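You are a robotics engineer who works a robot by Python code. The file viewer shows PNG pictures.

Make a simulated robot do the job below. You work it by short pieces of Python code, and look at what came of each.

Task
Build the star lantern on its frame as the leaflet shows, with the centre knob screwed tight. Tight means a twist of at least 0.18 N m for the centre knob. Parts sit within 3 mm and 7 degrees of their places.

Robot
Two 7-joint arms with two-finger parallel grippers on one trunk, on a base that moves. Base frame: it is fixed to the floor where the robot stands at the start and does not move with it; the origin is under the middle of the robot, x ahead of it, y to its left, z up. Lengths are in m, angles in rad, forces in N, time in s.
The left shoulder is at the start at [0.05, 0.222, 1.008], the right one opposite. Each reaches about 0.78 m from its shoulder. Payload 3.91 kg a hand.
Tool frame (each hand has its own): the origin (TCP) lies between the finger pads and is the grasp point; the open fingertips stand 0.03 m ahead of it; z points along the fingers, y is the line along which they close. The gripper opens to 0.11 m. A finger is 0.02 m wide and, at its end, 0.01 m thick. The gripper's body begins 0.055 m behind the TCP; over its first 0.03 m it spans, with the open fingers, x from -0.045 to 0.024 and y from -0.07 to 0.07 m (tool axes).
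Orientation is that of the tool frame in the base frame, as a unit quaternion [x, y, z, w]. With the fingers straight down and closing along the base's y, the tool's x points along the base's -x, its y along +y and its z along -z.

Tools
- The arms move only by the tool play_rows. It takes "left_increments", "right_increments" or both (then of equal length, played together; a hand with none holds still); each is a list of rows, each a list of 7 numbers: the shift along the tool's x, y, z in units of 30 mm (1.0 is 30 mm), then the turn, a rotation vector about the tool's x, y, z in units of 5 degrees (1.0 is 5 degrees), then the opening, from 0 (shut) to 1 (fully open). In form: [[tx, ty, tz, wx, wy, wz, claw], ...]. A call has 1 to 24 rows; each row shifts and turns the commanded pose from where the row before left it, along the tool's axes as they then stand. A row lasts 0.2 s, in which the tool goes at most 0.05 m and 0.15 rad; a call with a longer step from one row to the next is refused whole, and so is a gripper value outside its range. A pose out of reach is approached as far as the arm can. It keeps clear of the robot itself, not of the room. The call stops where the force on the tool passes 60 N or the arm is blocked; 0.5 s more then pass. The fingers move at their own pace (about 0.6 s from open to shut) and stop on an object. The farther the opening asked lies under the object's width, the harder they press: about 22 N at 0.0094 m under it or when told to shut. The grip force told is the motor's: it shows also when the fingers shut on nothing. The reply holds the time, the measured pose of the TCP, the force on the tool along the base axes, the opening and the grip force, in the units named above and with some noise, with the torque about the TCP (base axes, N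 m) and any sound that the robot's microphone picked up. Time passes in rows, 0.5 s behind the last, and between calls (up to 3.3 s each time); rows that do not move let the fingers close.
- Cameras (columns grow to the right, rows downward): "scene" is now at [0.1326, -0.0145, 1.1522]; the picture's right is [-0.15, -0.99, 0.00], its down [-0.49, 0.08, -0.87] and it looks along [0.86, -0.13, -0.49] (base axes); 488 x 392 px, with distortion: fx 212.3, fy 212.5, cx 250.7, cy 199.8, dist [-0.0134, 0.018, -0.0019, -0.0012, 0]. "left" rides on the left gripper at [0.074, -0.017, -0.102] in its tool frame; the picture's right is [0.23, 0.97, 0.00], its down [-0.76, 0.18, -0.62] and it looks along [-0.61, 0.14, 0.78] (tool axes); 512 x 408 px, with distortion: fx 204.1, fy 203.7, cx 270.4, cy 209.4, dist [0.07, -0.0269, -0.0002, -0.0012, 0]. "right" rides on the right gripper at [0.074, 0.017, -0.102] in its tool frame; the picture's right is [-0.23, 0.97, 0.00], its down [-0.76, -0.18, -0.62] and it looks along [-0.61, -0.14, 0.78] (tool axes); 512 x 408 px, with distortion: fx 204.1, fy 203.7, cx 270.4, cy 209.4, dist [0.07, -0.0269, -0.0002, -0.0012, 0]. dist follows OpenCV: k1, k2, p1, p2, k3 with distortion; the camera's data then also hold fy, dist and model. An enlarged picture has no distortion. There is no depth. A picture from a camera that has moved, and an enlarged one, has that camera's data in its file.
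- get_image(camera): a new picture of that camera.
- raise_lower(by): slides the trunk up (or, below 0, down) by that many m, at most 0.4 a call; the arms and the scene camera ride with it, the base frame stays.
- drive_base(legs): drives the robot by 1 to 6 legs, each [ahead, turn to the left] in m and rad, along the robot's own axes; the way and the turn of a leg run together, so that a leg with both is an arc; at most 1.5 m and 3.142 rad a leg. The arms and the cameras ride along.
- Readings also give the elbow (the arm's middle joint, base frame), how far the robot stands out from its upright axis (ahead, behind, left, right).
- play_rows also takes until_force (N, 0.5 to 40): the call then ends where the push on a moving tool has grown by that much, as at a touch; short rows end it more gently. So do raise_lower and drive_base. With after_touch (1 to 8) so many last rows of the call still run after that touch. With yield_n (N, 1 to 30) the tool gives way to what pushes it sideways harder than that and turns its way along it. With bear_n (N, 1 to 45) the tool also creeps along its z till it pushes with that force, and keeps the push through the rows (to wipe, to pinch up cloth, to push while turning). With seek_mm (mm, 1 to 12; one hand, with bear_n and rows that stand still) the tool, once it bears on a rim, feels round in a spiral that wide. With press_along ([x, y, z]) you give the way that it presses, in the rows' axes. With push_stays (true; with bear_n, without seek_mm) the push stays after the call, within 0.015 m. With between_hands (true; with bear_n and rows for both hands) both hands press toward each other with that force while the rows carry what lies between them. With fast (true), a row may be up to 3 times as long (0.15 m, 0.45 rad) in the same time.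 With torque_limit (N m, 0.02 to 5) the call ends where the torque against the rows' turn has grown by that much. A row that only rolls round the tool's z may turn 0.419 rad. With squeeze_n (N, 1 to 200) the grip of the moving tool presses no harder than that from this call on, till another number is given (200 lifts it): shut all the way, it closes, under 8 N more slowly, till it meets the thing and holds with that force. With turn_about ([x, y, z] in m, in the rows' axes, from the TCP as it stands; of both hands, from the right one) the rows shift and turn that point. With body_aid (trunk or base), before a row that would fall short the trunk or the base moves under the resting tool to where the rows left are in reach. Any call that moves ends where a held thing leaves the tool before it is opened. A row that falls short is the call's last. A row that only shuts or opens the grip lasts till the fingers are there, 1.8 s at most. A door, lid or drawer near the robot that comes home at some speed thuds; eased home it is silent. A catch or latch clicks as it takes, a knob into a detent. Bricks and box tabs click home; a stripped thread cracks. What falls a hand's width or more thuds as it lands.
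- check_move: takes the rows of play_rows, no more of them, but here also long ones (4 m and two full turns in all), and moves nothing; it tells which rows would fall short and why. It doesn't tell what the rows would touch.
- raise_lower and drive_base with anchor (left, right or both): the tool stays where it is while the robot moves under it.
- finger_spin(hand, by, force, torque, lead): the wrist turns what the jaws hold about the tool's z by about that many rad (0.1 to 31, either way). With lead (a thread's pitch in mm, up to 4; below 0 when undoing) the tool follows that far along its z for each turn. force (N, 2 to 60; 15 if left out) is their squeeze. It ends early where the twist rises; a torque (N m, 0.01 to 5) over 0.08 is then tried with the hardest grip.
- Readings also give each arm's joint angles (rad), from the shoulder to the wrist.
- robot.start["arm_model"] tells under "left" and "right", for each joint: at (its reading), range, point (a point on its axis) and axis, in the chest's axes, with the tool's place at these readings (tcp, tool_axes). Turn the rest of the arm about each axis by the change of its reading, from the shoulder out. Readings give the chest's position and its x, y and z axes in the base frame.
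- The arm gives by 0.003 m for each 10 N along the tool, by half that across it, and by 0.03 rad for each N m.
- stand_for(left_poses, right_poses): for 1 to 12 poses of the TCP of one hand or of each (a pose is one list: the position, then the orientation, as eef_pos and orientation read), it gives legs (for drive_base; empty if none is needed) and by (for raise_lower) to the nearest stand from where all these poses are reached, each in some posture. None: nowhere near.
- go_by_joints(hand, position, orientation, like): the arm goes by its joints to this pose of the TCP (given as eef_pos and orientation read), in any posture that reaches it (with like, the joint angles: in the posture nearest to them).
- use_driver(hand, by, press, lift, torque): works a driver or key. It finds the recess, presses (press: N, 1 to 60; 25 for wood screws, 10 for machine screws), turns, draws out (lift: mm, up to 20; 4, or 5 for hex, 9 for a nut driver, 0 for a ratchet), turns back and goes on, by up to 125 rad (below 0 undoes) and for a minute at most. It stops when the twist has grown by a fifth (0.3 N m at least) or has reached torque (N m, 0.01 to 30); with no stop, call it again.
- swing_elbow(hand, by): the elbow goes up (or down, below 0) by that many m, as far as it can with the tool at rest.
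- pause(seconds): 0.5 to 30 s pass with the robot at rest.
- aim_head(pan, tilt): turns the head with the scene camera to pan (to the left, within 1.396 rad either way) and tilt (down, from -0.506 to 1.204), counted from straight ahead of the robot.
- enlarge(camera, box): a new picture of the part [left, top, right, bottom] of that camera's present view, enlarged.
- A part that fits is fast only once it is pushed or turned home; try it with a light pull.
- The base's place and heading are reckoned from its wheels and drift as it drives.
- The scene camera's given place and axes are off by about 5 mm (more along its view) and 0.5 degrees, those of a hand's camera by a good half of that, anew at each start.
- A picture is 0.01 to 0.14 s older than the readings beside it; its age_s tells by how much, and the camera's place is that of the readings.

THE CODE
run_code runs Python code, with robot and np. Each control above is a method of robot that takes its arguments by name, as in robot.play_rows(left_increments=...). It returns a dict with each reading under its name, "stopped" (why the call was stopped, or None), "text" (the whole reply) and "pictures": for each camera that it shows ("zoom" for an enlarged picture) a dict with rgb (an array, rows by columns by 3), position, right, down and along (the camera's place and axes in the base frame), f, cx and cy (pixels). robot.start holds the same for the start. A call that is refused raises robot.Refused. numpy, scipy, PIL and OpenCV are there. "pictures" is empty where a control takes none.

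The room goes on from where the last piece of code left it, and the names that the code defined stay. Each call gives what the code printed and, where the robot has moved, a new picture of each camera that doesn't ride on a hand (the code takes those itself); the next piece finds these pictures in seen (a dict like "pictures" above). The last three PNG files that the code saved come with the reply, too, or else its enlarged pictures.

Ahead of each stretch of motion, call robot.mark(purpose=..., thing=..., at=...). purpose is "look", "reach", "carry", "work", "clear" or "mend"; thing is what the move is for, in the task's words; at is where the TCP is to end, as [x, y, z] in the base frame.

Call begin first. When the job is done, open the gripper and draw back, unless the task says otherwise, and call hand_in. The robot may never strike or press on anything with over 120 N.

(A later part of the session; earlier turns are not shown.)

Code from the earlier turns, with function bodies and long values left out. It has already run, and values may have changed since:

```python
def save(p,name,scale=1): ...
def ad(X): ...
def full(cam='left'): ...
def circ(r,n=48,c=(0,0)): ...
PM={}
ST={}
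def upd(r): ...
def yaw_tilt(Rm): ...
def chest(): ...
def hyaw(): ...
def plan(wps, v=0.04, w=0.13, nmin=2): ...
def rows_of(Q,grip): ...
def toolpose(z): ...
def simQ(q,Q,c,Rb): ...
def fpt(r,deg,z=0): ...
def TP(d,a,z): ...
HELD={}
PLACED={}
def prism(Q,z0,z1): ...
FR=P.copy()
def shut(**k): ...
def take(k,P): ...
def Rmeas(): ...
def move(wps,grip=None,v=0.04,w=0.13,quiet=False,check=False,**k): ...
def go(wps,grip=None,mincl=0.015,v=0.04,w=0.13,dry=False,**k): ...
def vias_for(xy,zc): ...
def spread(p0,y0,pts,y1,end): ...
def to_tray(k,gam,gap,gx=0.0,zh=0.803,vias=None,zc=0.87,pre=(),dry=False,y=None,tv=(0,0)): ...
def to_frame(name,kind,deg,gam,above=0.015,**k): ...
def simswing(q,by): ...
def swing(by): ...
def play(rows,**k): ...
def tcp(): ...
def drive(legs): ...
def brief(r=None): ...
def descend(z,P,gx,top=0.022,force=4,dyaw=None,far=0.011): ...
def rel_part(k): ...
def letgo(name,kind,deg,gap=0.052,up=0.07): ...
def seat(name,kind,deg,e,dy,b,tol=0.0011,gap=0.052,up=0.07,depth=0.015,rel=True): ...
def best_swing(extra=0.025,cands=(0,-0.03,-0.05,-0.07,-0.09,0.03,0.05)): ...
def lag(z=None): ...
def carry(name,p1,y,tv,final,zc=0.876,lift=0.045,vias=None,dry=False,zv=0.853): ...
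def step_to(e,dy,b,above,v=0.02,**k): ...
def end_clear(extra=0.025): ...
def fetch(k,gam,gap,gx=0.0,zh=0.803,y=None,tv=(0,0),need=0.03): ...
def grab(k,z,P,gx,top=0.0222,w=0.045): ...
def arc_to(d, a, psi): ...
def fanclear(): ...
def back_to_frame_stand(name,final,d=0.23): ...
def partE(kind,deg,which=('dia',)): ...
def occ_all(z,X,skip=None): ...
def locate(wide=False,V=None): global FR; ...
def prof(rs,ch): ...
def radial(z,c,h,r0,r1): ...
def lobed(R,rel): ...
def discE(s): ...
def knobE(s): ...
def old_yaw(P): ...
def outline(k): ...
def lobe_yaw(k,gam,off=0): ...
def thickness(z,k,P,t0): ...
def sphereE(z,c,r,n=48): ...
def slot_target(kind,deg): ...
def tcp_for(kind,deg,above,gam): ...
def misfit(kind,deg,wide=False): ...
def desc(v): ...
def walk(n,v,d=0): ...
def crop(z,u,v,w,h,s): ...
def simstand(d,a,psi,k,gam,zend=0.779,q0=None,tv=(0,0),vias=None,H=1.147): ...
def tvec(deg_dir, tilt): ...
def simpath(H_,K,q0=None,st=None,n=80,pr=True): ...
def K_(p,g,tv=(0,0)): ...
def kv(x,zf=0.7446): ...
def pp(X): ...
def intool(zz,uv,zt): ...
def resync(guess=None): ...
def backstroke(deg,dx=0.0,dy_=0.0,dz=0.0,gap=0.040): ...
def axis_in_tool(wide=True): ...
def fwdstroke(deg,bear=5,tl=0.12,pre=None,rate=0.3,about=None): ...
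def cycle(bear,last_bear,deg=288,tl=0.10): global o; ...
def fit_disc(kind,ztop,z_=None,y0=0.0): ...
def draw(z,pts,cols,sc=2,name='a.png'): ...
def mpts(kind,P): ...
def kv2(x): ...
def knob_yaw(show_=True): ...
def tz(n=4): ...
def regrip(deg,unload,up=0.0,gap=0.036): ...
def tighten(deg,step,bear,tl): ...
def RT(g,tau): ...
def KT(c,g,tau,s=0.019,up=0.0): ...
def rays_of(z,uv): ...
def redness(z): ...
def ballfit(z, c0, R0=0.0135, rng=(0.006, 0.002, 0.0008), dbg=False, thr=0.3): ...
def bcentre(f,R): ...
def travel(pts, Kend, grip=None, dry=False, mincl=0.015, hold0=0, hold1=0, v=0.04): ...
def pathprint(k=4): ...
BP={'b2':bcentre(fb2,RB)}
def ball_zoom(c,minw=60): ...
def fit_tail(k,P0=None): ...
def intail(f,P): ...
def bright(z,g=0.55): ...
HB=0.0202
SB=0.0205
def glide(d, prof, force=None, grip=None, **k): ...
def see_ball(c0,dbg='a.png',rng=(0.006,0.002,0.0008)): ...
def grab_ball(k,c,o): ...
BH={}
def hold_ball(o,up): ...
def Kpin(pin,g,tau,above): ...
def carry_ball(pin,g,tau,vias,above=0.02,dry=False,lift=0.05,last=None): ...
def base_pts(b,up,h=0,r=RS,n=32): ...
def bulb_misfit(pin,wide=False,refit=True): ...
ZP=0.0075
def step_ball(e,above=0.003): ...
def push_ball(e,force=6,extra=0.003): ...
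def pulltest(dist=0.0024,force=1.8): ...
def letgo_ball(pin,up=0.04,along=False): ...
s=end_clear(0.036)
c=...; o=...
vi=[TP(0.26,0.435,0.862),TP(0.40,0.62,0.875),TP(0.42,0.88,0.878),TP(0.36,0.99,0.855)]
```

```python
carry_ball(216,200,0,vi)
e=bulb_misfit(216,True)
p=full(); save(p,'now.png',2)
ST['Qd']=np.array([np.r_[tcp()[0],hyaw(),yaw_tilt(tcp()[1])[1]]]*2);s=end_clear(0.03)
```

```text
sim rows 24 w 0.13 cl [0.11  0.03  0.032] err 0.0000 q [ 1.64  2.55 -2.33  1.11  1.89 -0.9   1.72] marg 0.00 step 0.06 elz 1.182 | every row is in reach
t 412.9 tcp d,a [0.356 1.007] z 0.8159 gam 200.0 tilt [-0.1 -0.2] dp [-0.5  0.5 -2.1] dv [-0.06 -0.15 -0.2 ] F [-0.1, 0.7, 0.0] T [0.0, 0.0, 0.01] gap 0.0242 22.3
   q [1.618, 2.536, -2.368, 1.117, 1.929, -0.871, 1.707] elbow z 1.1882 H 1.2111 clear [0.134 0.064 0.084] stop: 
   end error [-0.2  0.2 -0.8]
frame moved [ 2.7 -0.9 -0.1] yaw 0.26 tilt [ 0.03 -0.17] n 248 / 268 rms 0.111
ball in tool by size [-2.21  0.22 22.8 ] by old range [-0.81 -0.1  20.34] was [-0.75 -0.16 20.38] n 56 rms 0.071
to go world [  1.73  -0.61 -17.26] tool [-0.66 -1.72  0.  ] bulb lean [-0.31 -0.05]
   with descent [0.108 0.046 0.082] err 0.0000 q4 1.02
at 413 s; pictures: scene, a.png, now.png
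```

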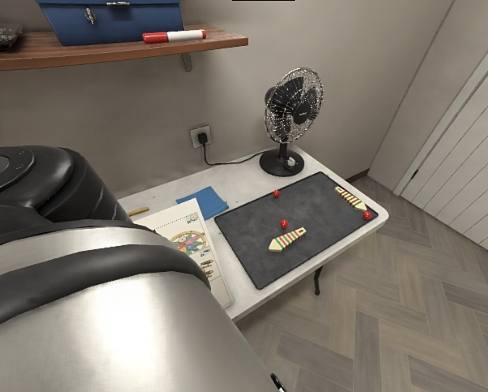

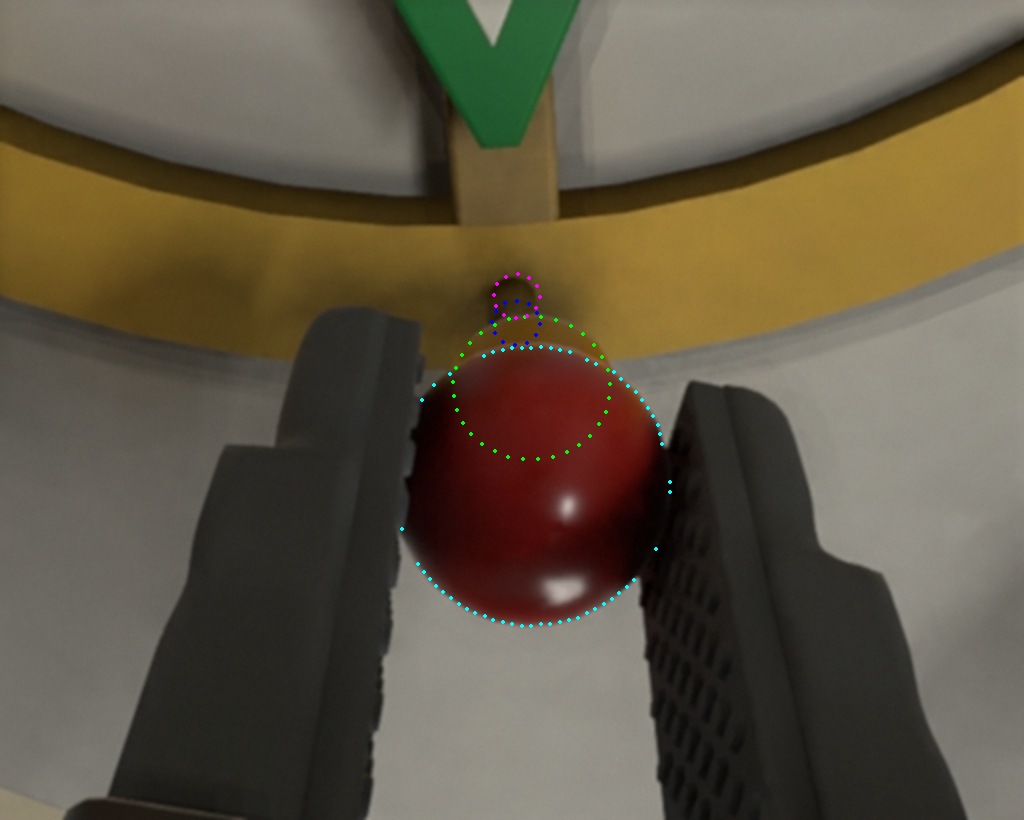

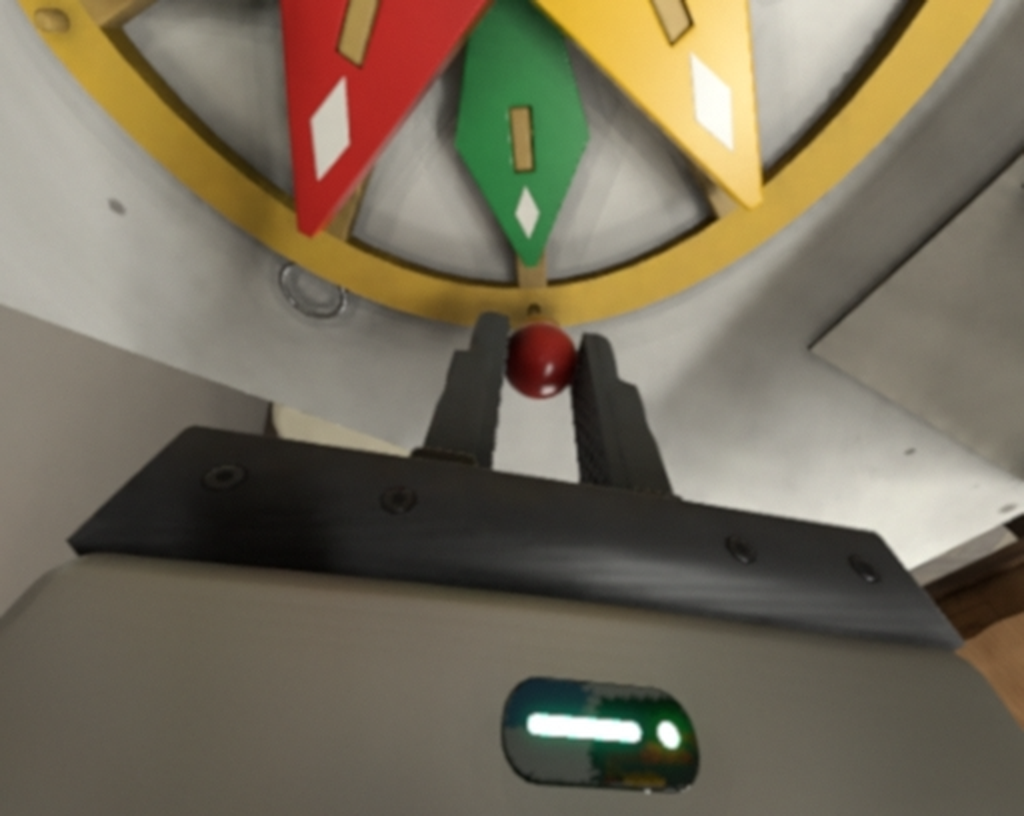

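```python
def deepen(dz):
    cam=np.array([0.074,-0.017,-0.102]);v=BH['o']-cam;BH['o']=BH['o']+v/v[2]*dz
deepen(0.0005)
def seat_ball(pin,e=None):
    e=bulb_misfit(pin,refit=False) if e is None else e
    step_ball(e);e=bulb_misfit(pin,refit=False)
    if np.hypot(*e[:2])>0.002: step_ball(e,0.002);e=bulb_misfit(pin,refit=False)
    r=push_ball(e);snap='snap' in r['text'];e=bulb_misfit(pin,refit=False);print('snap',snap,'in by',round(e[2]*1000,1));return e,snap
e,snap=seat_ball(216)
if snap and e[2]>0.006:
    r=pulltest();e=bulb_misfit(216,refit=False)
    if r['stopped'] and e[2]>0.006: letgo_ball(216)
```

```text
frame moved [ 0. -0.  0.] yaw -0.00 tilt [ 0.03 -0.17] n 249 / 267 rms 0.113
ball in tool by size [-2.18  0.21 22.76] by old range [-1.09 -0.04 20.86] was [-1.11 -0.03 20.84] n 54 rms 0.073
to go world [  1.59  -0.89 -16.75] tool [-0.35 -1.79  0.  ] bulb lean [-0.31 -0.05]
t 413.7 tcp d,a [0.358 1.007] z 0.8032 gam 199.7 tilt [-0.1 -0.2] dp [-0.5 -0.2 -0.2] dv [-0.05 -0.13 -0.17] F [0.3, 0.5, -1.1] T [0.03, -0.02, -0.02] gap 0.0242 22.8
   q [1.67, 2.525, -2.395, 1.065, 1.922, -0.871, 1.686] elbow z 1.1728 H 1.2111 clear [0.122 0.056 0.084] stop: 
frame moved [0.3 0.6 0.5] yaw 0.03 tilt [-0.01 -0.07] n 199 / 227 rms 0.121
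ball in tool by size [-2.58  0.41 23.44] by old range [-1.09  0.06 20.84] was [-1.11 -0.03 20.84] n 49 rms 0.075
to go world [-0.21 -0.37 -3.5 ] tool [ 0.42 -0.08 -0.  ] bulb lean [-0.28 -0.03]
t 415.7 tcp d,a [0.36  1.007] z 0.7934 gam 199.6 tilt [-0.2 -0.2] dp [ 0.4 -1.4  0. ] dv [-0.14 -0.16 -0.14] F [-1.6, 0.3, 2.3] T [-0.05, 0.01, 0.0] gap 0.0242 21.9
   q [1.712, 2.519, -2.416, 1.026, 1.913, -0.866, 1.674] elbow z 1.165 H 1.2111 clear [0.112 0.05  0.084] stop: stopped in row 6 (left hand): the force on the tool changed by as much as w
    ['heard: snap']
frame moved [ 0.1 -0.  -0.4] yaw 0.09 tilt [-0.07 -0.05] n 180 / 203 rms 0.123
ball in tool by size [-1.11 -0.   21.44] by old range [-0.86 -0.06 20.99] was [-1.11 -0.03 20.84] n 49 rms 0.069
to go world [-0.44  0.4   6.91] tool [-0.02  0.59 -0.  ] bulb lean [-0.37  0.15]
snap True in by 6.9
t 416.8 tcp d,a [0.359 1.009] z 0.7928 gam 199.5 tilt [-0.2 -0.2] dp [1.5 0.3 0. ] dv [-0.12 -0.13 -0.12] F [1.3, 0.3, 0.4] T [-0.01, -0.09, -0.02] gap 0.0242 22.2
   q [1.712, 2.519, -2.414, 1.025, 1.913, -0.867, 1.672] elbow z 1.1628 H 1.2111 clear [0.112 0.05  0.085] stop: stopped in row 3 (left hand): the force on the tool changed by as much as w
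frame moved [0.8 1.1 0.5] yaw -0.36 tilt [ 0.05 -0.  ] n 178 / 203 rms 0.127
ball in tool by size [-1.2  -0.02 21.59] by old range [-0.86 -0.1  21.  ] was [-1.11 -0.03 20.84] n 56 rms 0.068
to go world [-0.44  0.39  6.7 ] tool [-0.01  0.59 -0.  ] bulb lean [-0.36  0.01]
t 418.3 tcp d,a [0.359 1.009] z 0.8331 gam 199.9 tilt [-0.2 -0.2] dp [1.8 0.7 0.3] dv [-0.1  -0.11  0.  ] F [0.6, 0.6, -1.0] T [0.02, 0.01, 0.02] gap 0.0403 0.0
   q [1.574, 2.548, -2.323, 1.145, 1.93, -0.894, 1.712] elbow z 1.1967 H 1.2111 clear [0.146 0.076 0.089] stop: 
frame moved [-1.7 -1.6  0.4] yaw 0.00 tilt [ 0.   -0.13] n 272 / 291 rms 0.1
ball [0.359 1.01 ] z 0.7706 in tool [-1.23 -0.02 62.11] n 64 rms 0.068
bulb vs place: by size [ 0.7  -0.03 -0.4 ] at nominal height [ 0.62 -0.18  0.  ]
at 418 s; pictures: scene, a.png
```

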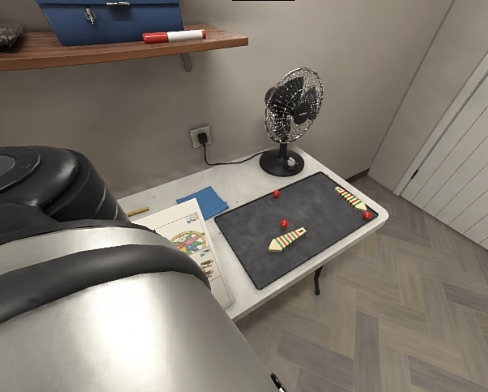

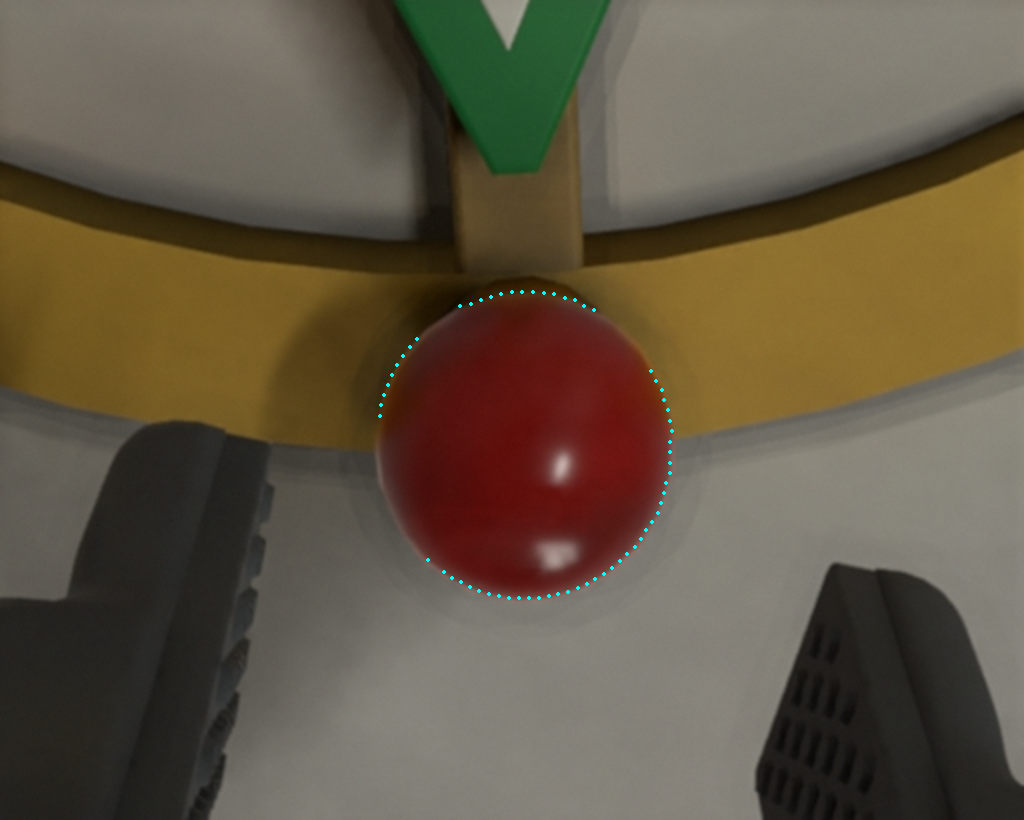

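```python
vi=[TP(0.40,0.93,0.868),TP(0.43,0.72,0.87),TP(0.35,0.48,0.868),TP(0.185,0.31,0.845)]
def end_clear2(K2,q0=None):
    Qd=ST['Qd'];Q=np.r_[Qd,[Qd[-1]+(K2-Qd[-1])*t for t in(.25,.5,.75,1)]];c,Rb=chest();s=simQ(np.array(ST['left_joint angles']),Q,c,Rb);print('   with descent',s['cl'].round(3),'err %.4f'%s['err'],s['q'].round(2));return s
for g_ in(85,60):
    travel(vi,KT(BP['b5'],g_,22,s=SB+0.038),grip=0.040/0.11,dry=True,hold1=1);s=end_clear2(KT(BP['b5'],g_,22,s=SB))
    K=KT(fpt(0.138,144,FR[2]+HB),120,22,s=SB);Ka=KT(BP['b5'],g_,22,s=SB)
    def Kv(p,g): K_=KT(p,g,22,s=0);return K_
    simpath(chest()[0][2],[Ka,Ka+[0,0,0.05,0,0,0],Kv(TP(0.33,0.44,0.865),g_+8),Kv(TP(0.47,0.7,0.87),105),Kv(TP(0.51,0.93,0.86),118),K+[0,0,0.03,0,0,0],K],s['q'])
pathprint()
```

```text
sim rows 23 w 0.13 cl [0.086 0.076 0.085] err 0.0000 q [ 1.24  0.75 -1.81  1.52  0.98 -1.31  2.22] marg 0.02 step 0.04 elz 1.131 | every row is in reach
   with descent [0.072 0.076 0.085] err 0.0000 [ 1.17  0.71 -1.83  1.4   0.96 -1.22  2.19]
  cl [0.048 0.054 0.067] end [0.048 0.054 0.185] err 0.0000 marg 0.04 [ 2.15  2.23 -2.53  0.44  1.77 -0.68  0.21]
sim rows 24 w 0.13 cl [0.09  0.076 0.088] err 0.0000 q [ 1.23  0.87 -1.84  1.67  0.85 -1.17  1.89] marg 0.02 step 0.03 elz 1.137 | every row is in reach
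   with descent [0.075 0.067 0.088] err 0.0000 [ 1.17  0.82 -1.85  1.53  0.84 -1.07  1.87]
  cl [0.049 0.056 0.048] end [0.049 0.056 0.185] err 0.0000 marg 0.01 [ 2.15  2.23 -2.55  0.44  1.81 -0.67  0.2 ]
    [0.359 1.008] 0.833 199.9 0.1
    [0.373 0.985] 0.847 194.8 0.9
    [0.394 0.944] 0.864 186.2 2.2
    [0.411 0.898] 0.869 177.2 3.5
    [0.423 0.85 ] 0.869 168.7 5.0
    [0.43  0.801] 0.87 160.4 6.5
    [0.432 0.752] 0.87 151.9 7.8
    [0.427 0.703] 0.87 142.8 8.7
    [0.417 0.654] 0.87 134.0 9.6
    [0.405 0.606] 0.87 125.6 10.7
    [0.39  0.559] 0.869 117.2 12.3
    [0.369 0.514] 0.869 108.6 14.1
    [0.344 0.472] 0.868 99.8 15.7
    [0.318 0.437] 0.866 90.9 16.8
    [0.291 0.406] 0.864 82.2 17.8
    [0.263 0.376] 0.861 73.5 19.1
    [0.229 0.344] 0.855 65.3 20.8
    [0.191 0.314] 0.846 60.2 22.0
    [0.156 0.302] 0.826 60.0 22.0
at 418 s; pictures: scene
```

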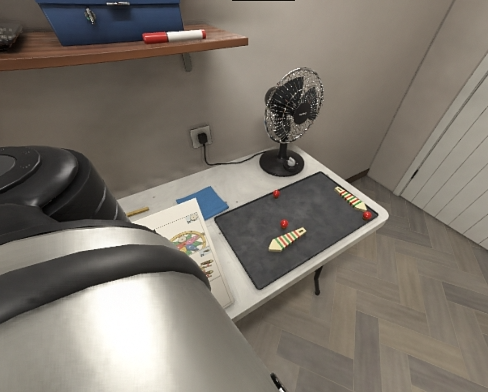

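```python
robot.mark(purpose='reach',thing='red bulb',at=[float(x) for x in KT(BP['b5'],85,25,s=SB)[:3]])
vi=[TP(0.40,0.93,0.868),TP(0.43,0.72,0.87),TP(0.34,0.47,0.868),TP(0.17,0.305,0.845)]
travel(vi,KT(BP['b5'],85,25,s=SB+0.036),grip=0.040/0.11,hold1=1)
c,o,z,f=see_ball(BP['b5'],rng=(0.009,0.003,0.0008))
s=end_clear2(KT(c,85,25,s=SB)) if False else None
p=full(); save(p,'now.png',2)
```

```text
sim rows 23 w 0.13 cl [0.082 0.076 0.081] err 0.0000 q [ 1.22  0.72 -1.82  1.52  0.93 -1.35  2.26] marg 0.02 step 0.04 elz 1.125 | every row is in reach
t 423.4 tcp d,a [0.141 0.292] z 0.8175 gam 85.0 tilt [-22.7 -10.7] dp [-0.2 -0.7  1.7] dv [-0.06 -0.17  0.05] F [-0.1, 0.6, 0.6] T [-0.02, -0.04, 0.0] gap 0.0403 0.1
   q [1.222, 0.723, -1.81, 1.52, 0.93, -1.358, 2.258] elbow z 1.1243 H 1.2112 clear [0.082 0.089 0.191] stop: 
   end error [-0.1 -0.3  0.7]
ball [0.164 0.289] z 0.7648 in tool [ 2.54  0.99 57.23] n 71 rms 0.068
at 423 s; pictures: scene, a.png, now.png
```

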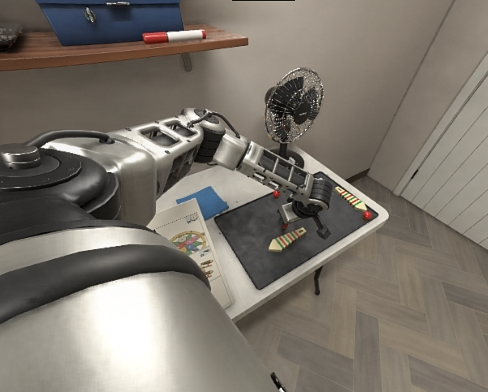

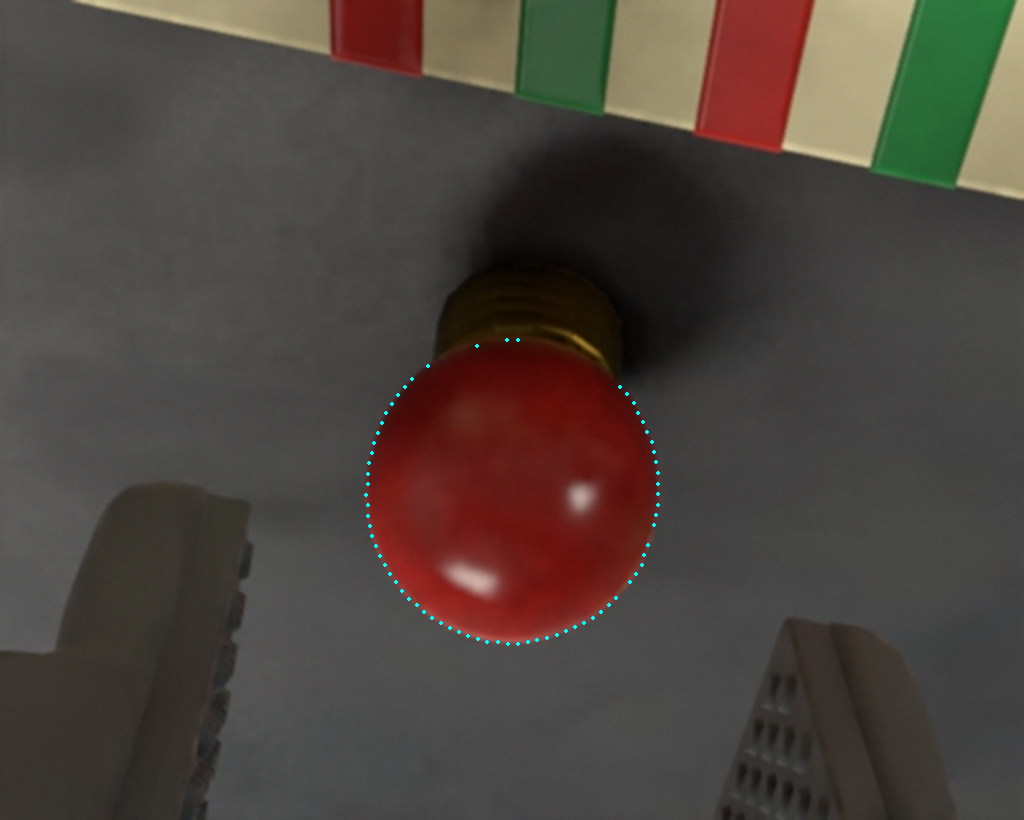

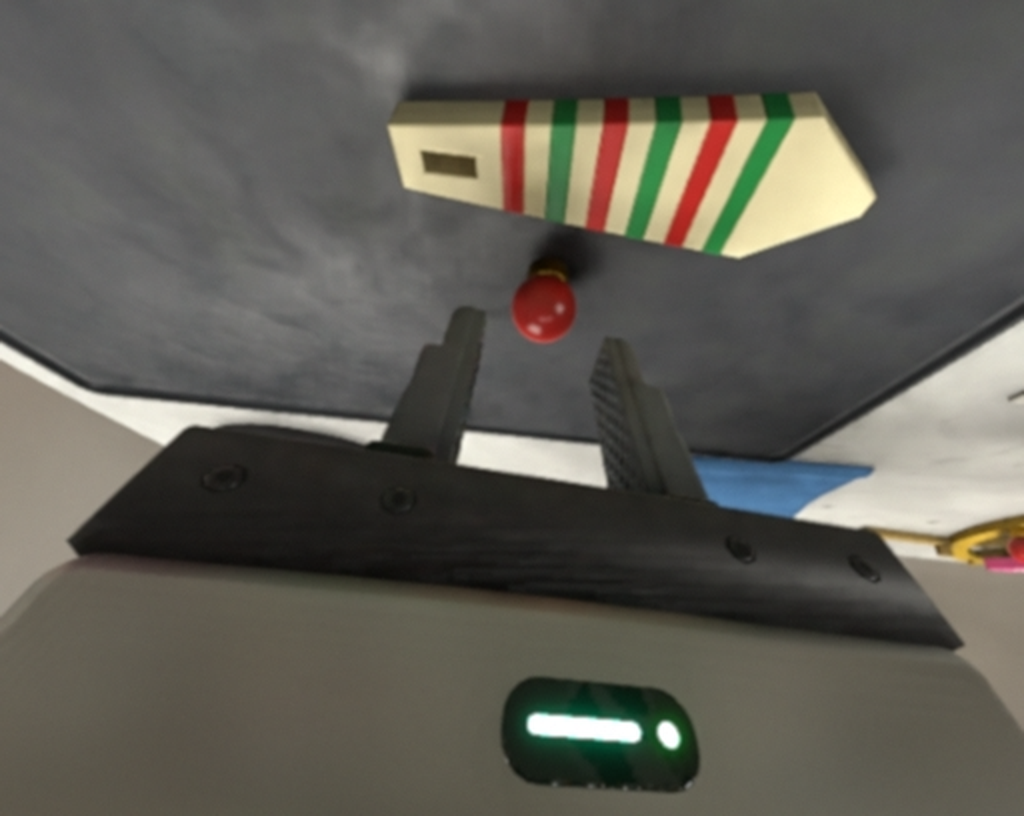

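```python
c,o,ok=grab_ball('b5',c,o)
if ok:
    Pt4,_=fit_tail('t1');c,o,z,f=see_ball(c,rng=(0.003,0.0015,0.0008),dbg=False);pt,Rt_=toolpose(z)
    c2=f['pc']+f['v']*(Pt4[2]-0.012+HB-f['pc'][2])/f['v'][2];o2=Rt_.T@(c2-pt);print('by floor',o2*1000,'by size',o*1000)
    draw(bright(z),[f['pts'],base_pts(c2-[0,0,HB],np.array([0,0,1.])),base_pts(c-[0,0,HB],np.array([0,0,1.]))],['cyan','lime','red'])
    hold_ball((o+o2)/2,BH['up'])
```

```text
t 425.4 tcp d,a [0.154 0.292] z 0.7835 gam 85.0 tilt [-22.6 -10.4] dp [0.5 0.8 1.4] dv [0.03 0.23 0.14] F [-1.5, -0.9, 1.1] T [0.0, 0.03, 0.02] gap 0.0403 0.0
   q [1.152, 0.702, -1.813, 1.415, 0.895, -1.269, 2.236] elbow z 1.1086 H 1.2112 clear [0.067 0.073 0.187] stop: 
ball [0.164 0.289] z 0.7643 in tool [-0.88 -0.89 21.87] n 64 rms 0.068
t 426.0 tcp d,a [0.156 0.291] z 0.7833 gam 85.0 tilt [-22.6 -10.4] dp [ 0.8 -0.9  0.7] dv [0.05 0.19 0.02] F [-0.5, 0.1, 0.1] T [-0.02, -0.01, 0.03] gap 0.0247 22.1
   q [1.152, 0.702, -1.812, 1.408, 0.897, -1.265, 2.229] elbow z 1.1086 H 1.2112 clear [0.067 0.073 0.188] stop: 
ball [0.163 0.29 ] z 0.7660 in tool [ 1.08 -0.18 19.06] n 54 rms 0.074
t1 vs map [ 0.78  1.58  0.89 -0.09] 91 0.039
ball [0.163 0.29 ] z 0.7658 in tool [ 0.87 -0.07 19.35] n 55 rms 0.083
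by floor [ 0.4124  0.0362 20.1664] by size [ 0.8719 -0.0732 19.3483]
at 426 s; pictures: scene, a.png
```

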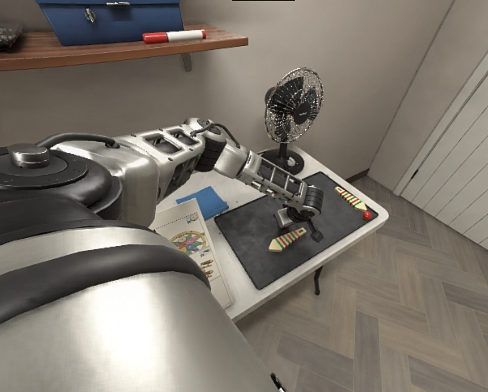

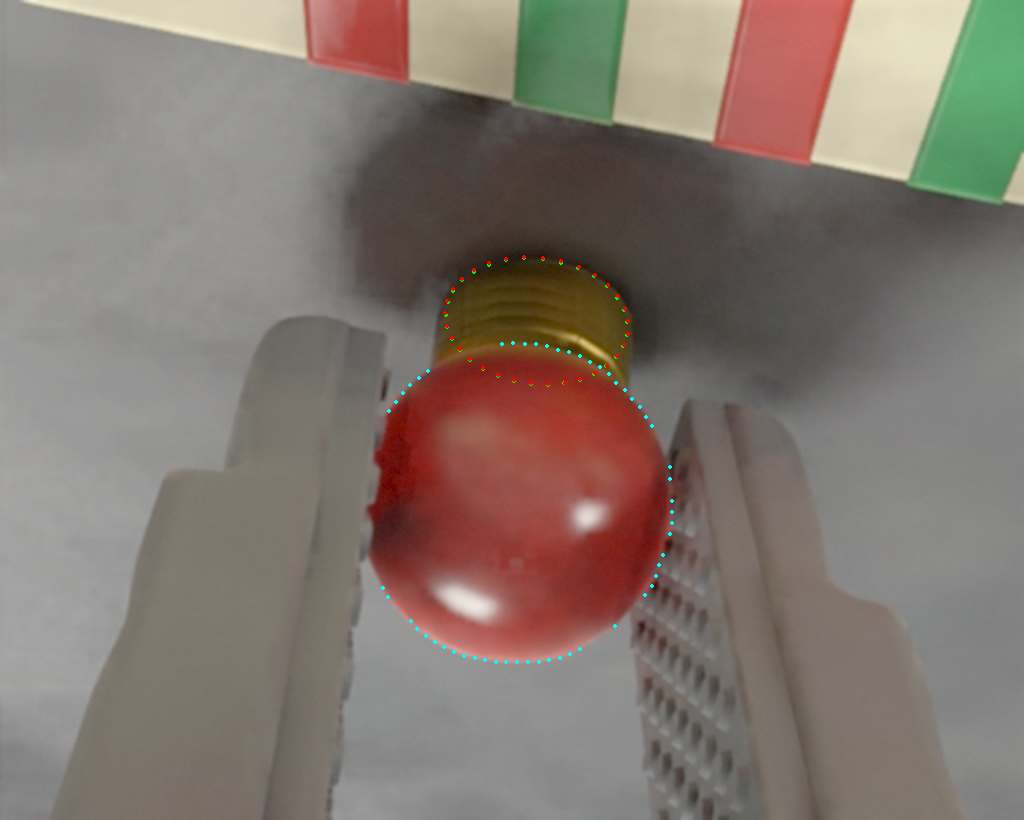

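```python
RS=0.0086;hold_ball(o2,BH['up'])
vi=[TP(0.31,0.40,0.862),TP(0.45,0.66,0.875),TP(0.50,0.88,0.872),TP(0.508,0.985,0.845)]
for g_ in(115,125):
    carry_ball(144,g_,25,vi,dry=True);end_clear(0.03)
pathprint()
```

```text
sim rows 24 w 0.13 cl [0.066 0.073 0.065] err 0.0000 q [ 1.88  2.27 -2.48  0.71  1.85 -0.56  0.27] marg 0.08 step 0.08 elz 1.140 | every row is in reach
   with descent [0.051 0.053 0.065] err 0.0000 q4 0.53
sim rows 24 w 0.13 cl [0.066 0.073 0.071] err 0.0000 q [ 1.86  2.22 -2.55  0.73  1.78 -0.57  0.58] marg 0.01 step 0.08 elz 1.147 | every row is in reach
   with descent [0.051 0.054 0.071] err 0.0000 q4 0.55
    [0.155 0.291] 0.783 85.0 25.0
    [0.156 0.292] 0.813 85.1 25.0
    [0.18  0.304] 0.845 86.4 25.0
    [0.224 0.329] 0.854 88.8 24.9
    [0.266 0.358] 0.858 91.3 25.0
    [0.303 0.393] 0.861 93.9 25.0
    [0.332 0.435] 0.865 96.4 25.0
    [0.359 0.479] 0.868 98.9 25.0
    [0.383 0.524] 0.871 101.4 25.0
    [0.407 0.569] 0.873 103.9 25.0
    [0.429 0.615] 0.875 106.3 25.0
    [0.45  0.662] 0.875 108.8 25.0
    [0.468 0.71 ] 0.875 111.4 25.0
    [0.481 0.76 ] 0.874 113.8 25.0
    [0.49 0.81] 0.874 116.3 25.0
    [0.497 0.861] 0.872 118.8 25.0
    [0.502 0.912] 0.869 121.4 25.0
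    [0.504 0.961] 0.858 124.1 25.0
    [0.511 0.99 ] 0.829 125.0 25.0
at 426 s; pictures: scene
```

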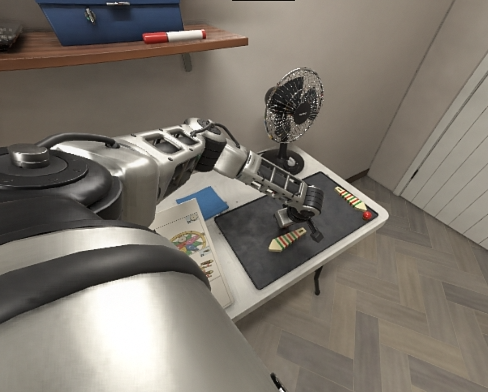

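```python
carry_ball(144,118,25,vi)
e=bulb_misfit(144,True,refit=False)
p=full(); save(p,'now.png',2)
ST['Qd']=np.array([np.r_[tcp()[0],hyaw(),yaw_tilt(tcp()[1])[1]]]*2);s=end_clear(0.03)
```

```text
sim rows 24 w 0.13 cl [0.066 0.073 0.067] err 0.0000 q [ 1.87  2.26 -2.5   0.72  1.83 -0.56  0.36] marg 0.06 step 0.08 elz 1.143 | every row is in reach
t 431.4 tcp d,a [0.515 0.995] z 0.817 gam 118.0 tilt [-13.4 -21.4] dp [ 2.5 -0.7  0. ] dv [-0.23 -0.17  0.18] F [0.1, 0.4, -0.7] T [0.02, 0.01, -0.01] gap 0.0247 22.1
   q [1.92, 2.278, -2.449, 0.689, 1.742, -0.595, 0.354] elbow z 1.1359 H 1.2117 clear [0.077 0.075 0.183] stop: 
   end error [ 1.  -0.3  0. ]
frame moved [ 0.2 -0.1 -0.3] yaw 0.01 tilt [ 0.05 -0.14] n 199 / 207 rms 0.108
ball in tool by size [ 0.8   0.01 19.92] by old range [ 0.6   0.05 20.27] was [ 0.41  0.04 20.17] n 38 rms 0.059
to go world [ -4.41   0.84 -20.09] tool [ 3.79 -1.62 -1.79] bulb lean [-0.42 -0.05]
   with descent [0.048 0.051 0.179] err 0.0000 q4 0.53
at 431 s; pictures: scene, a.png, now.png
```

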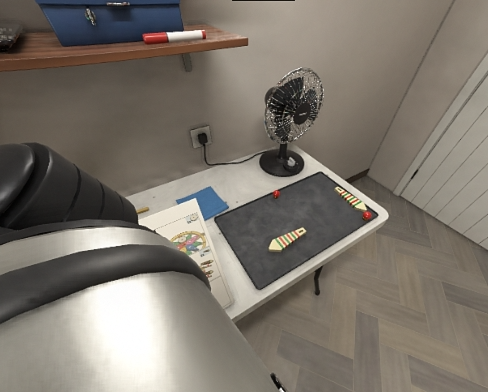

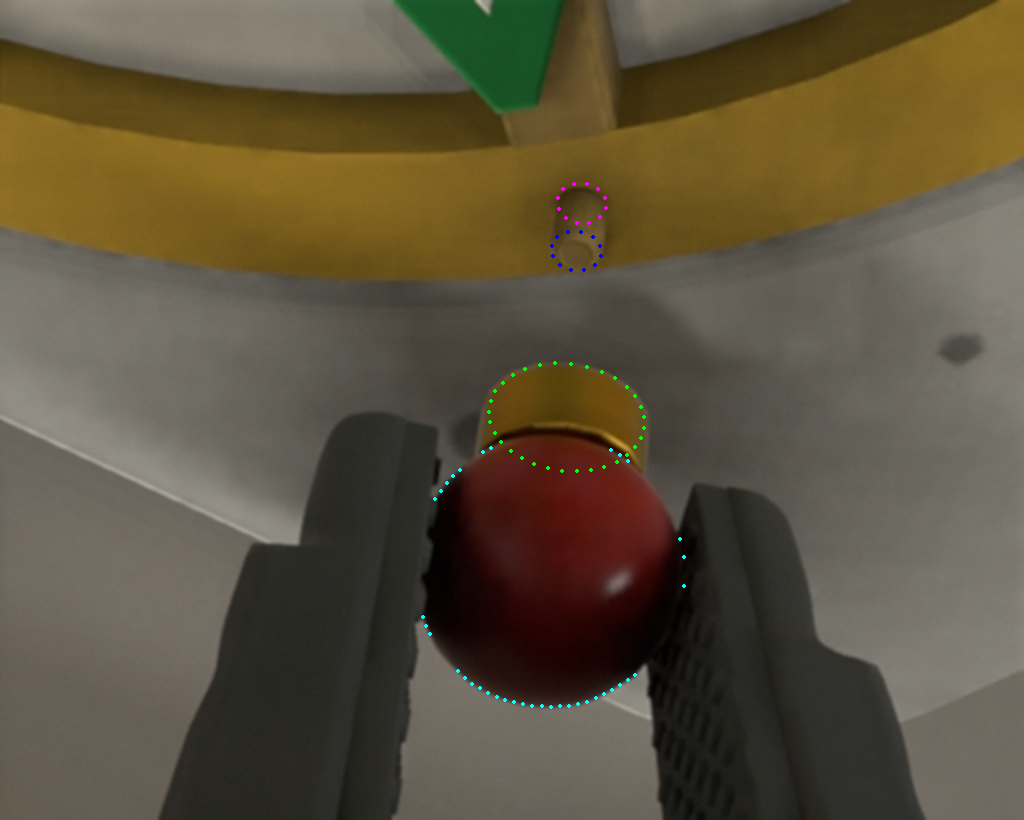

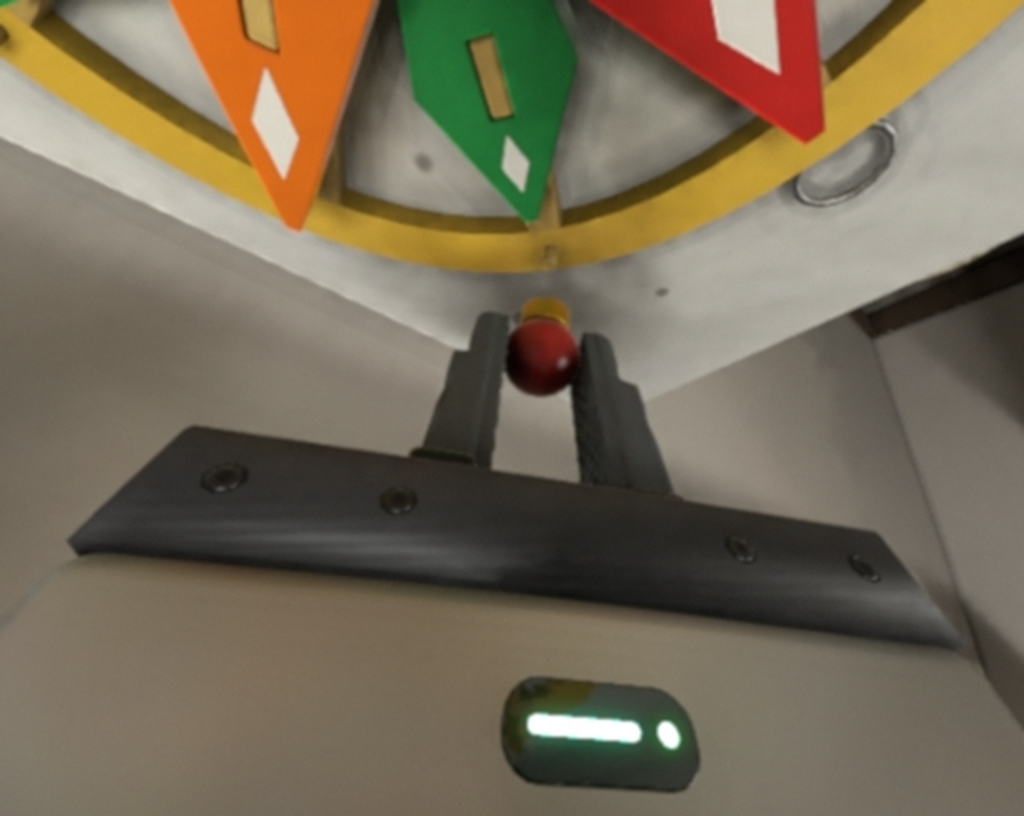

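```python
BH['o']=np.array([0.0006,0.00004,0.0202])
e,snap=seat_ball(144)
if snap and e[2]>0.006:
    r=pulltest();e=bulb_misfit(144,refit=False)
    if r['stopped'] and e[2]>0.006: letgo_ball(144,up=0.042)
```

```text
frame moved [-0. -0.  0.] yaw 0.00 tilt [ 0.06 -0.14] n 199 / 207 rms 0.105
ball in tool by size [ 3.08 -0.69 16.59] by old range [ 0.95 -0.18 20.42] was [ 0.6   0.04 20.2 ] n 37 rms 0.069
to go world [ -4.29   0.75 -19.97] tool [ 3.65 -1.63 -1.72] bulb lean [-0.42 -0.05]
t 432.3 tcp d,a [0.511 0.992] z 0.7991 gam 118.0 tilt [-13.4 -21. ] dp [ 0.9 -0.2 -0.9] dv [-0.08  0.19  0.05] F [1.0, 0.3, -0.6] T [0.0, 0.0, 0.02] gap 0.0247 21.6
   q [2.005, 2.299, -2.438, 0.658, 1.663, -0.606, 0.342] elbow z 1.1189 H 1.2095 clear [0.059 0.059 0.179] stop: 
frame moved [-1.4  0.1  1.2] yaw -0.06 tilt [-0.07  0.05] n 236 / 253 rms 0.129
ball in tool by size [ 0.47  0.05 20.39] by old range [ 0.58  0.03 20.19] was [ 0.6   0.04 20.2 ] n 42 rms 0.071
to go world [ 1.33 -0.45 -1.23] tool [-1.24  0.32  0.57] bulb lean [0.06 0.02]
t 433.7 tcp d,a [0.512 0.991] z 0.7967 gam 118.1 tilt [-13.4 -21. ] dp [-0.7 -0.9  0. ] dv [-0.06  0.16  0.05] F [0.5, -0.3, 0.7] T [0.02, -0.05, 0.0] gap 0.0247 21.8
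   q [2.075, 2.327, -2.339, 0.634, 1.524, -0.653, 0.328] elbow z 1.1031 H 1.211 clear [0.048 0.049 0.18 ] stop: stopped in row 5 (left hand): the force on the tool changed by as much as w
frame moved [ 0.8 -0.1 -0.3] yaw 0.01 tilt [-0.12 -0.02] n 234 / 251 rms 0.126
ball in tool by size [ 0.44  0.06 20.41] by old range [ 0.57  0.03 20.18] was [ 0.6   0.04 20.2 ] n 36 rms 0.069
to go world [1.33 0.36 0.86] tool [-0.85  1.01  0.39] bulb lean [0.01 0.1 ]
snap False in by 0.9
at 434 s; pictures: scene, a.png
```

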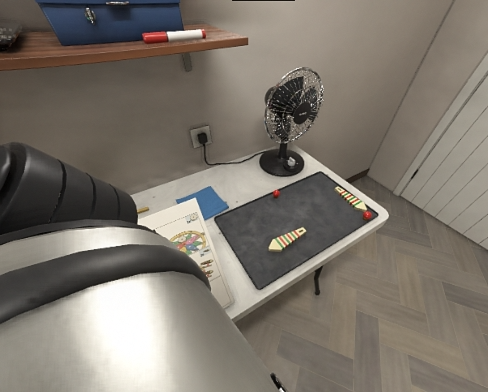

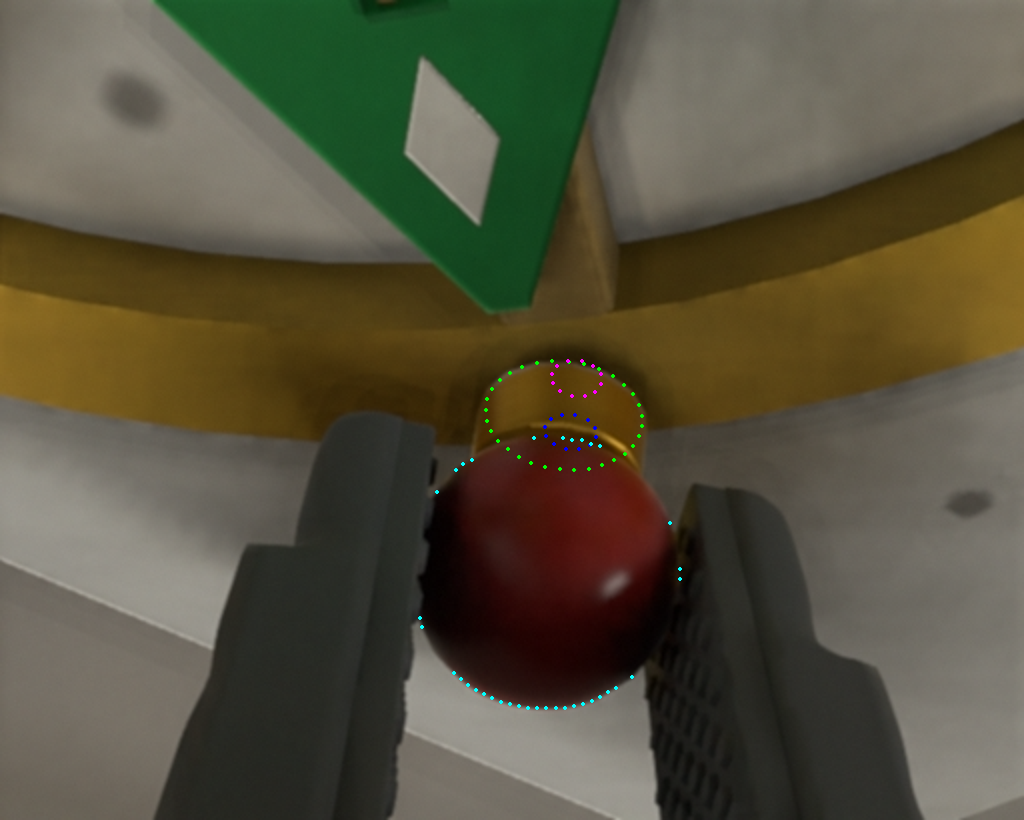

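```python
robot.mark(purpose='work',thing='red bulb',at=[float(x) for x in tcp()[0]+e-[0,0,ZP]])
r=glide(np.r_[e[:2]*1.15,0.0006],[(0.6,1),(1,1)],force=5)
e=bulb_misfit(144,refit=False)
if np.hypot(*e[:2])<0.001:
    r=push_ball(e);snap='snap' in r['text'];e=bulb_misfit(144,refit=False);print('snap',snap,e)
```

```text
t 434.6 tcp d,a [0.511 0.993] z 0.7973 gam 118.1 tilt [-13.3 -20.9] dp [-1.1  0.8  0. ] dv [-0.02  0.25  0.03] F [0.2, 0.2, 0.3] T [0.02, 0.03, 0.0] gap 0.0247 21.8
   q [2.068, 2.332, -2.335, 0.641, 1.524, -0.653, 0.328] elbow z 1.1051 H 1.211 clear [0.048 0.049 0.178] stop: 
frame moved [ 0.7  0.1 -1.3] yaw -0.10 tilt [-0.08 -0.07] n 234 / 251 rms 0.131
ball in tool by size [ 0.62 -0.03 20.16] by old range [ 0.6  -0.02 20.21] was [ 0.6   0.04 20.2 ] n 37 rms 0.055
to go world [ 0.65 -1.72  0.02] tool [-1.33 -1.11  0.62] bulb lean [-0.    0.02]
at 435 s; pictures: scene, a.png
```

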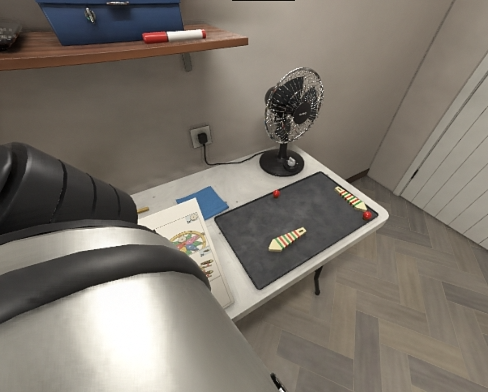

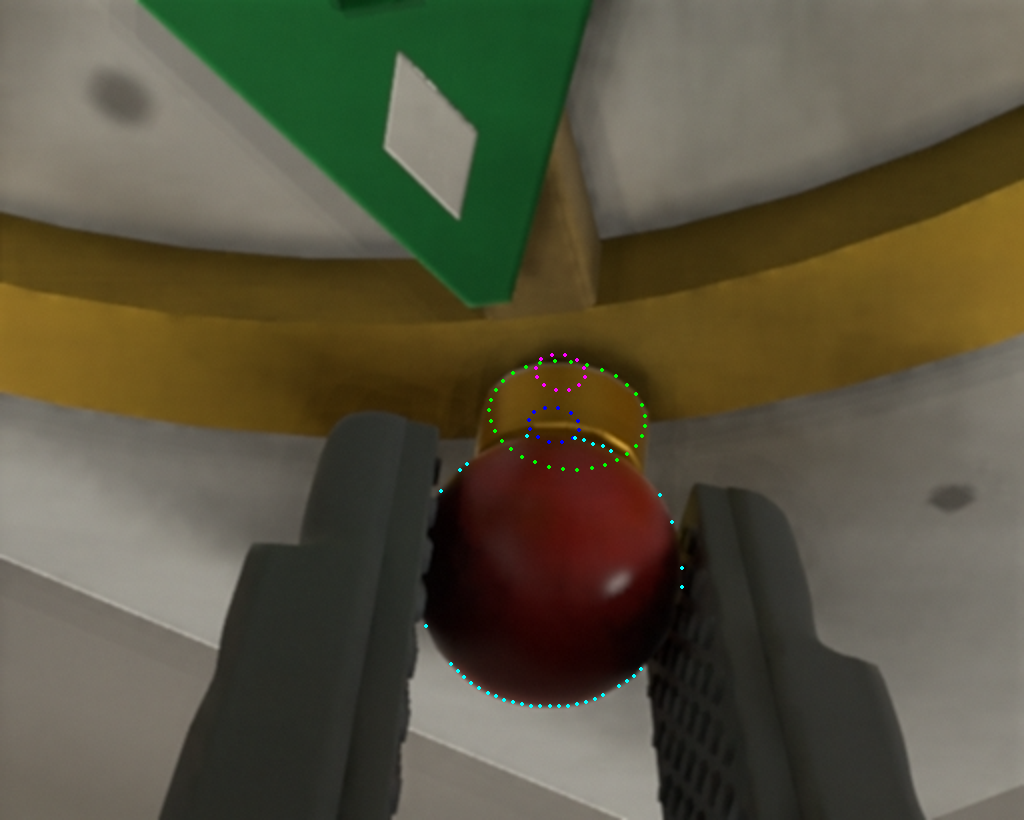

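```python
def seek_ball(mm=3,bear=7):
    dn=Rmeas().T@[0,0,-1.]
    r=upd(robot.play_rows(left_increments=[[0,0,0,0,0,0,0.0]]*2,bear_n=bear,seek_mm=mm,press_along=[float(x) for x in dn]));resync();brief();print(r['stopped'],[l for l in r['text'].split('\n') if 'heard' in l or 'went' in l or 'seek' in l]);return r
r=seek_ball();snap='snap' in r['text'];e=bulb_misfit(144,refit=False);print(snap,e)
```

```text
t 437.3 tcp d,a [0.509 0.994] z 0.7893 gam 118.3 tilt [-13.5 -21.1] dp [-1.1  0.8  0. ] dv [-0.02  0.25  0.03] F [-0.2, -0.5, 2.6] T [0.01, 0.02, 0.03] gap 0.0247 21.5
   q [2.11, 2.33, -2.346, 0.602, 1.517, -0.642, 0.304] elbow z 1.0974 H 1.211 clear [0.042 0.043 0.177] stop: stopped in row 2 (left hand): it sank and bears again, or is held from two 
    ['the left tool went since the first touch: [-0.0004, 0.0004, -0.0069]', 'heard: snap']
stopped in row 2 (left hand): it sank and bears again, or is held from two sides; the commanded pose is now the measured one ['the left tool went since the first touch: [-0.0004, 0.0004, -0.0069]', 'heard: snap']
frame moved [-1.5  1.   0.8] yaw 0.45 tilt [-0.1  -0.01] n 222 / 242 rms 0.139
ball in tool by size [ 0.57 -0.04 20.22] by old range [ 0.58 -0.04 20.2 ] was [ 0.6   0.04 20.2 ] n 41 rms 0.071
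to go world [-0.41  0.07  7.98] tool [ 0.35 -0.16 -0.16] bulb lean [-0.16  0.21]
True [-0.0004  0.0001  0.008 ]
at 437 s; pictures: scene, a.png
```

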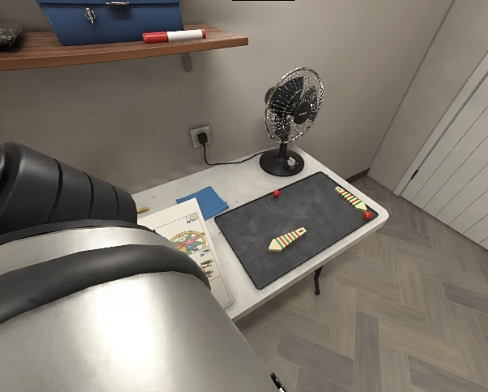

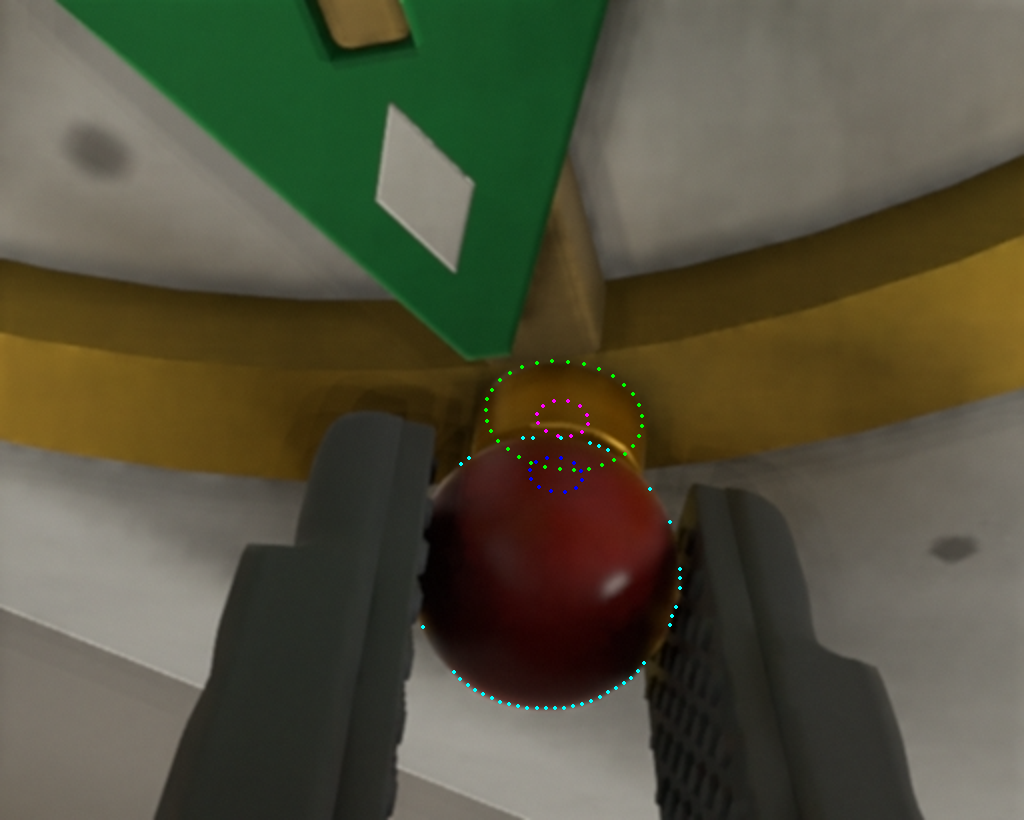

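```python
r=pulltest(0.004,3.8);e=bulb_misfit(144,refit=False)
if r['stopped'] and e[2]>0.0065: letgo_ball(144,up=0.042)
p=full(); save(p,'now.png',2)
```

```text
t 438.4 tcp d,a [0.51  0.993] z 0.7921 gam 117.9 tilt [-13.5 -21.1] dp [-0.3 -1.1 -1.2] dv [0. 0. 0.] F [0.2, 0.3, -1.9] T [-0.05, -0.03, -0.01] gap 0.0247 21.5
   q [2.108, 2.347, -2.297, 0.628, 1.459, -0.663, 0.319] elbow z 1.0959 H 1.211 clear [0.04  0.042 0.177] stop: 
frame moved [-0.9  0.7  2.8] yaw -0.05 tilt [-0.44 -0.44] n 219 / 241 rms 0.139
ball in tool by size [ 1.8  -0.35 18.46] by old range [ 0.76 -0.11 20.31] was [ 0.6   0.04 20.2 ] n 38 rms 0.054
to go world [-0.3  -0.    6.86] tool [ 0.23 -0.16 -0.11] bulb lean [-0.12  0.27]
at 438 s; pictures: scene, a.png, now.png
```

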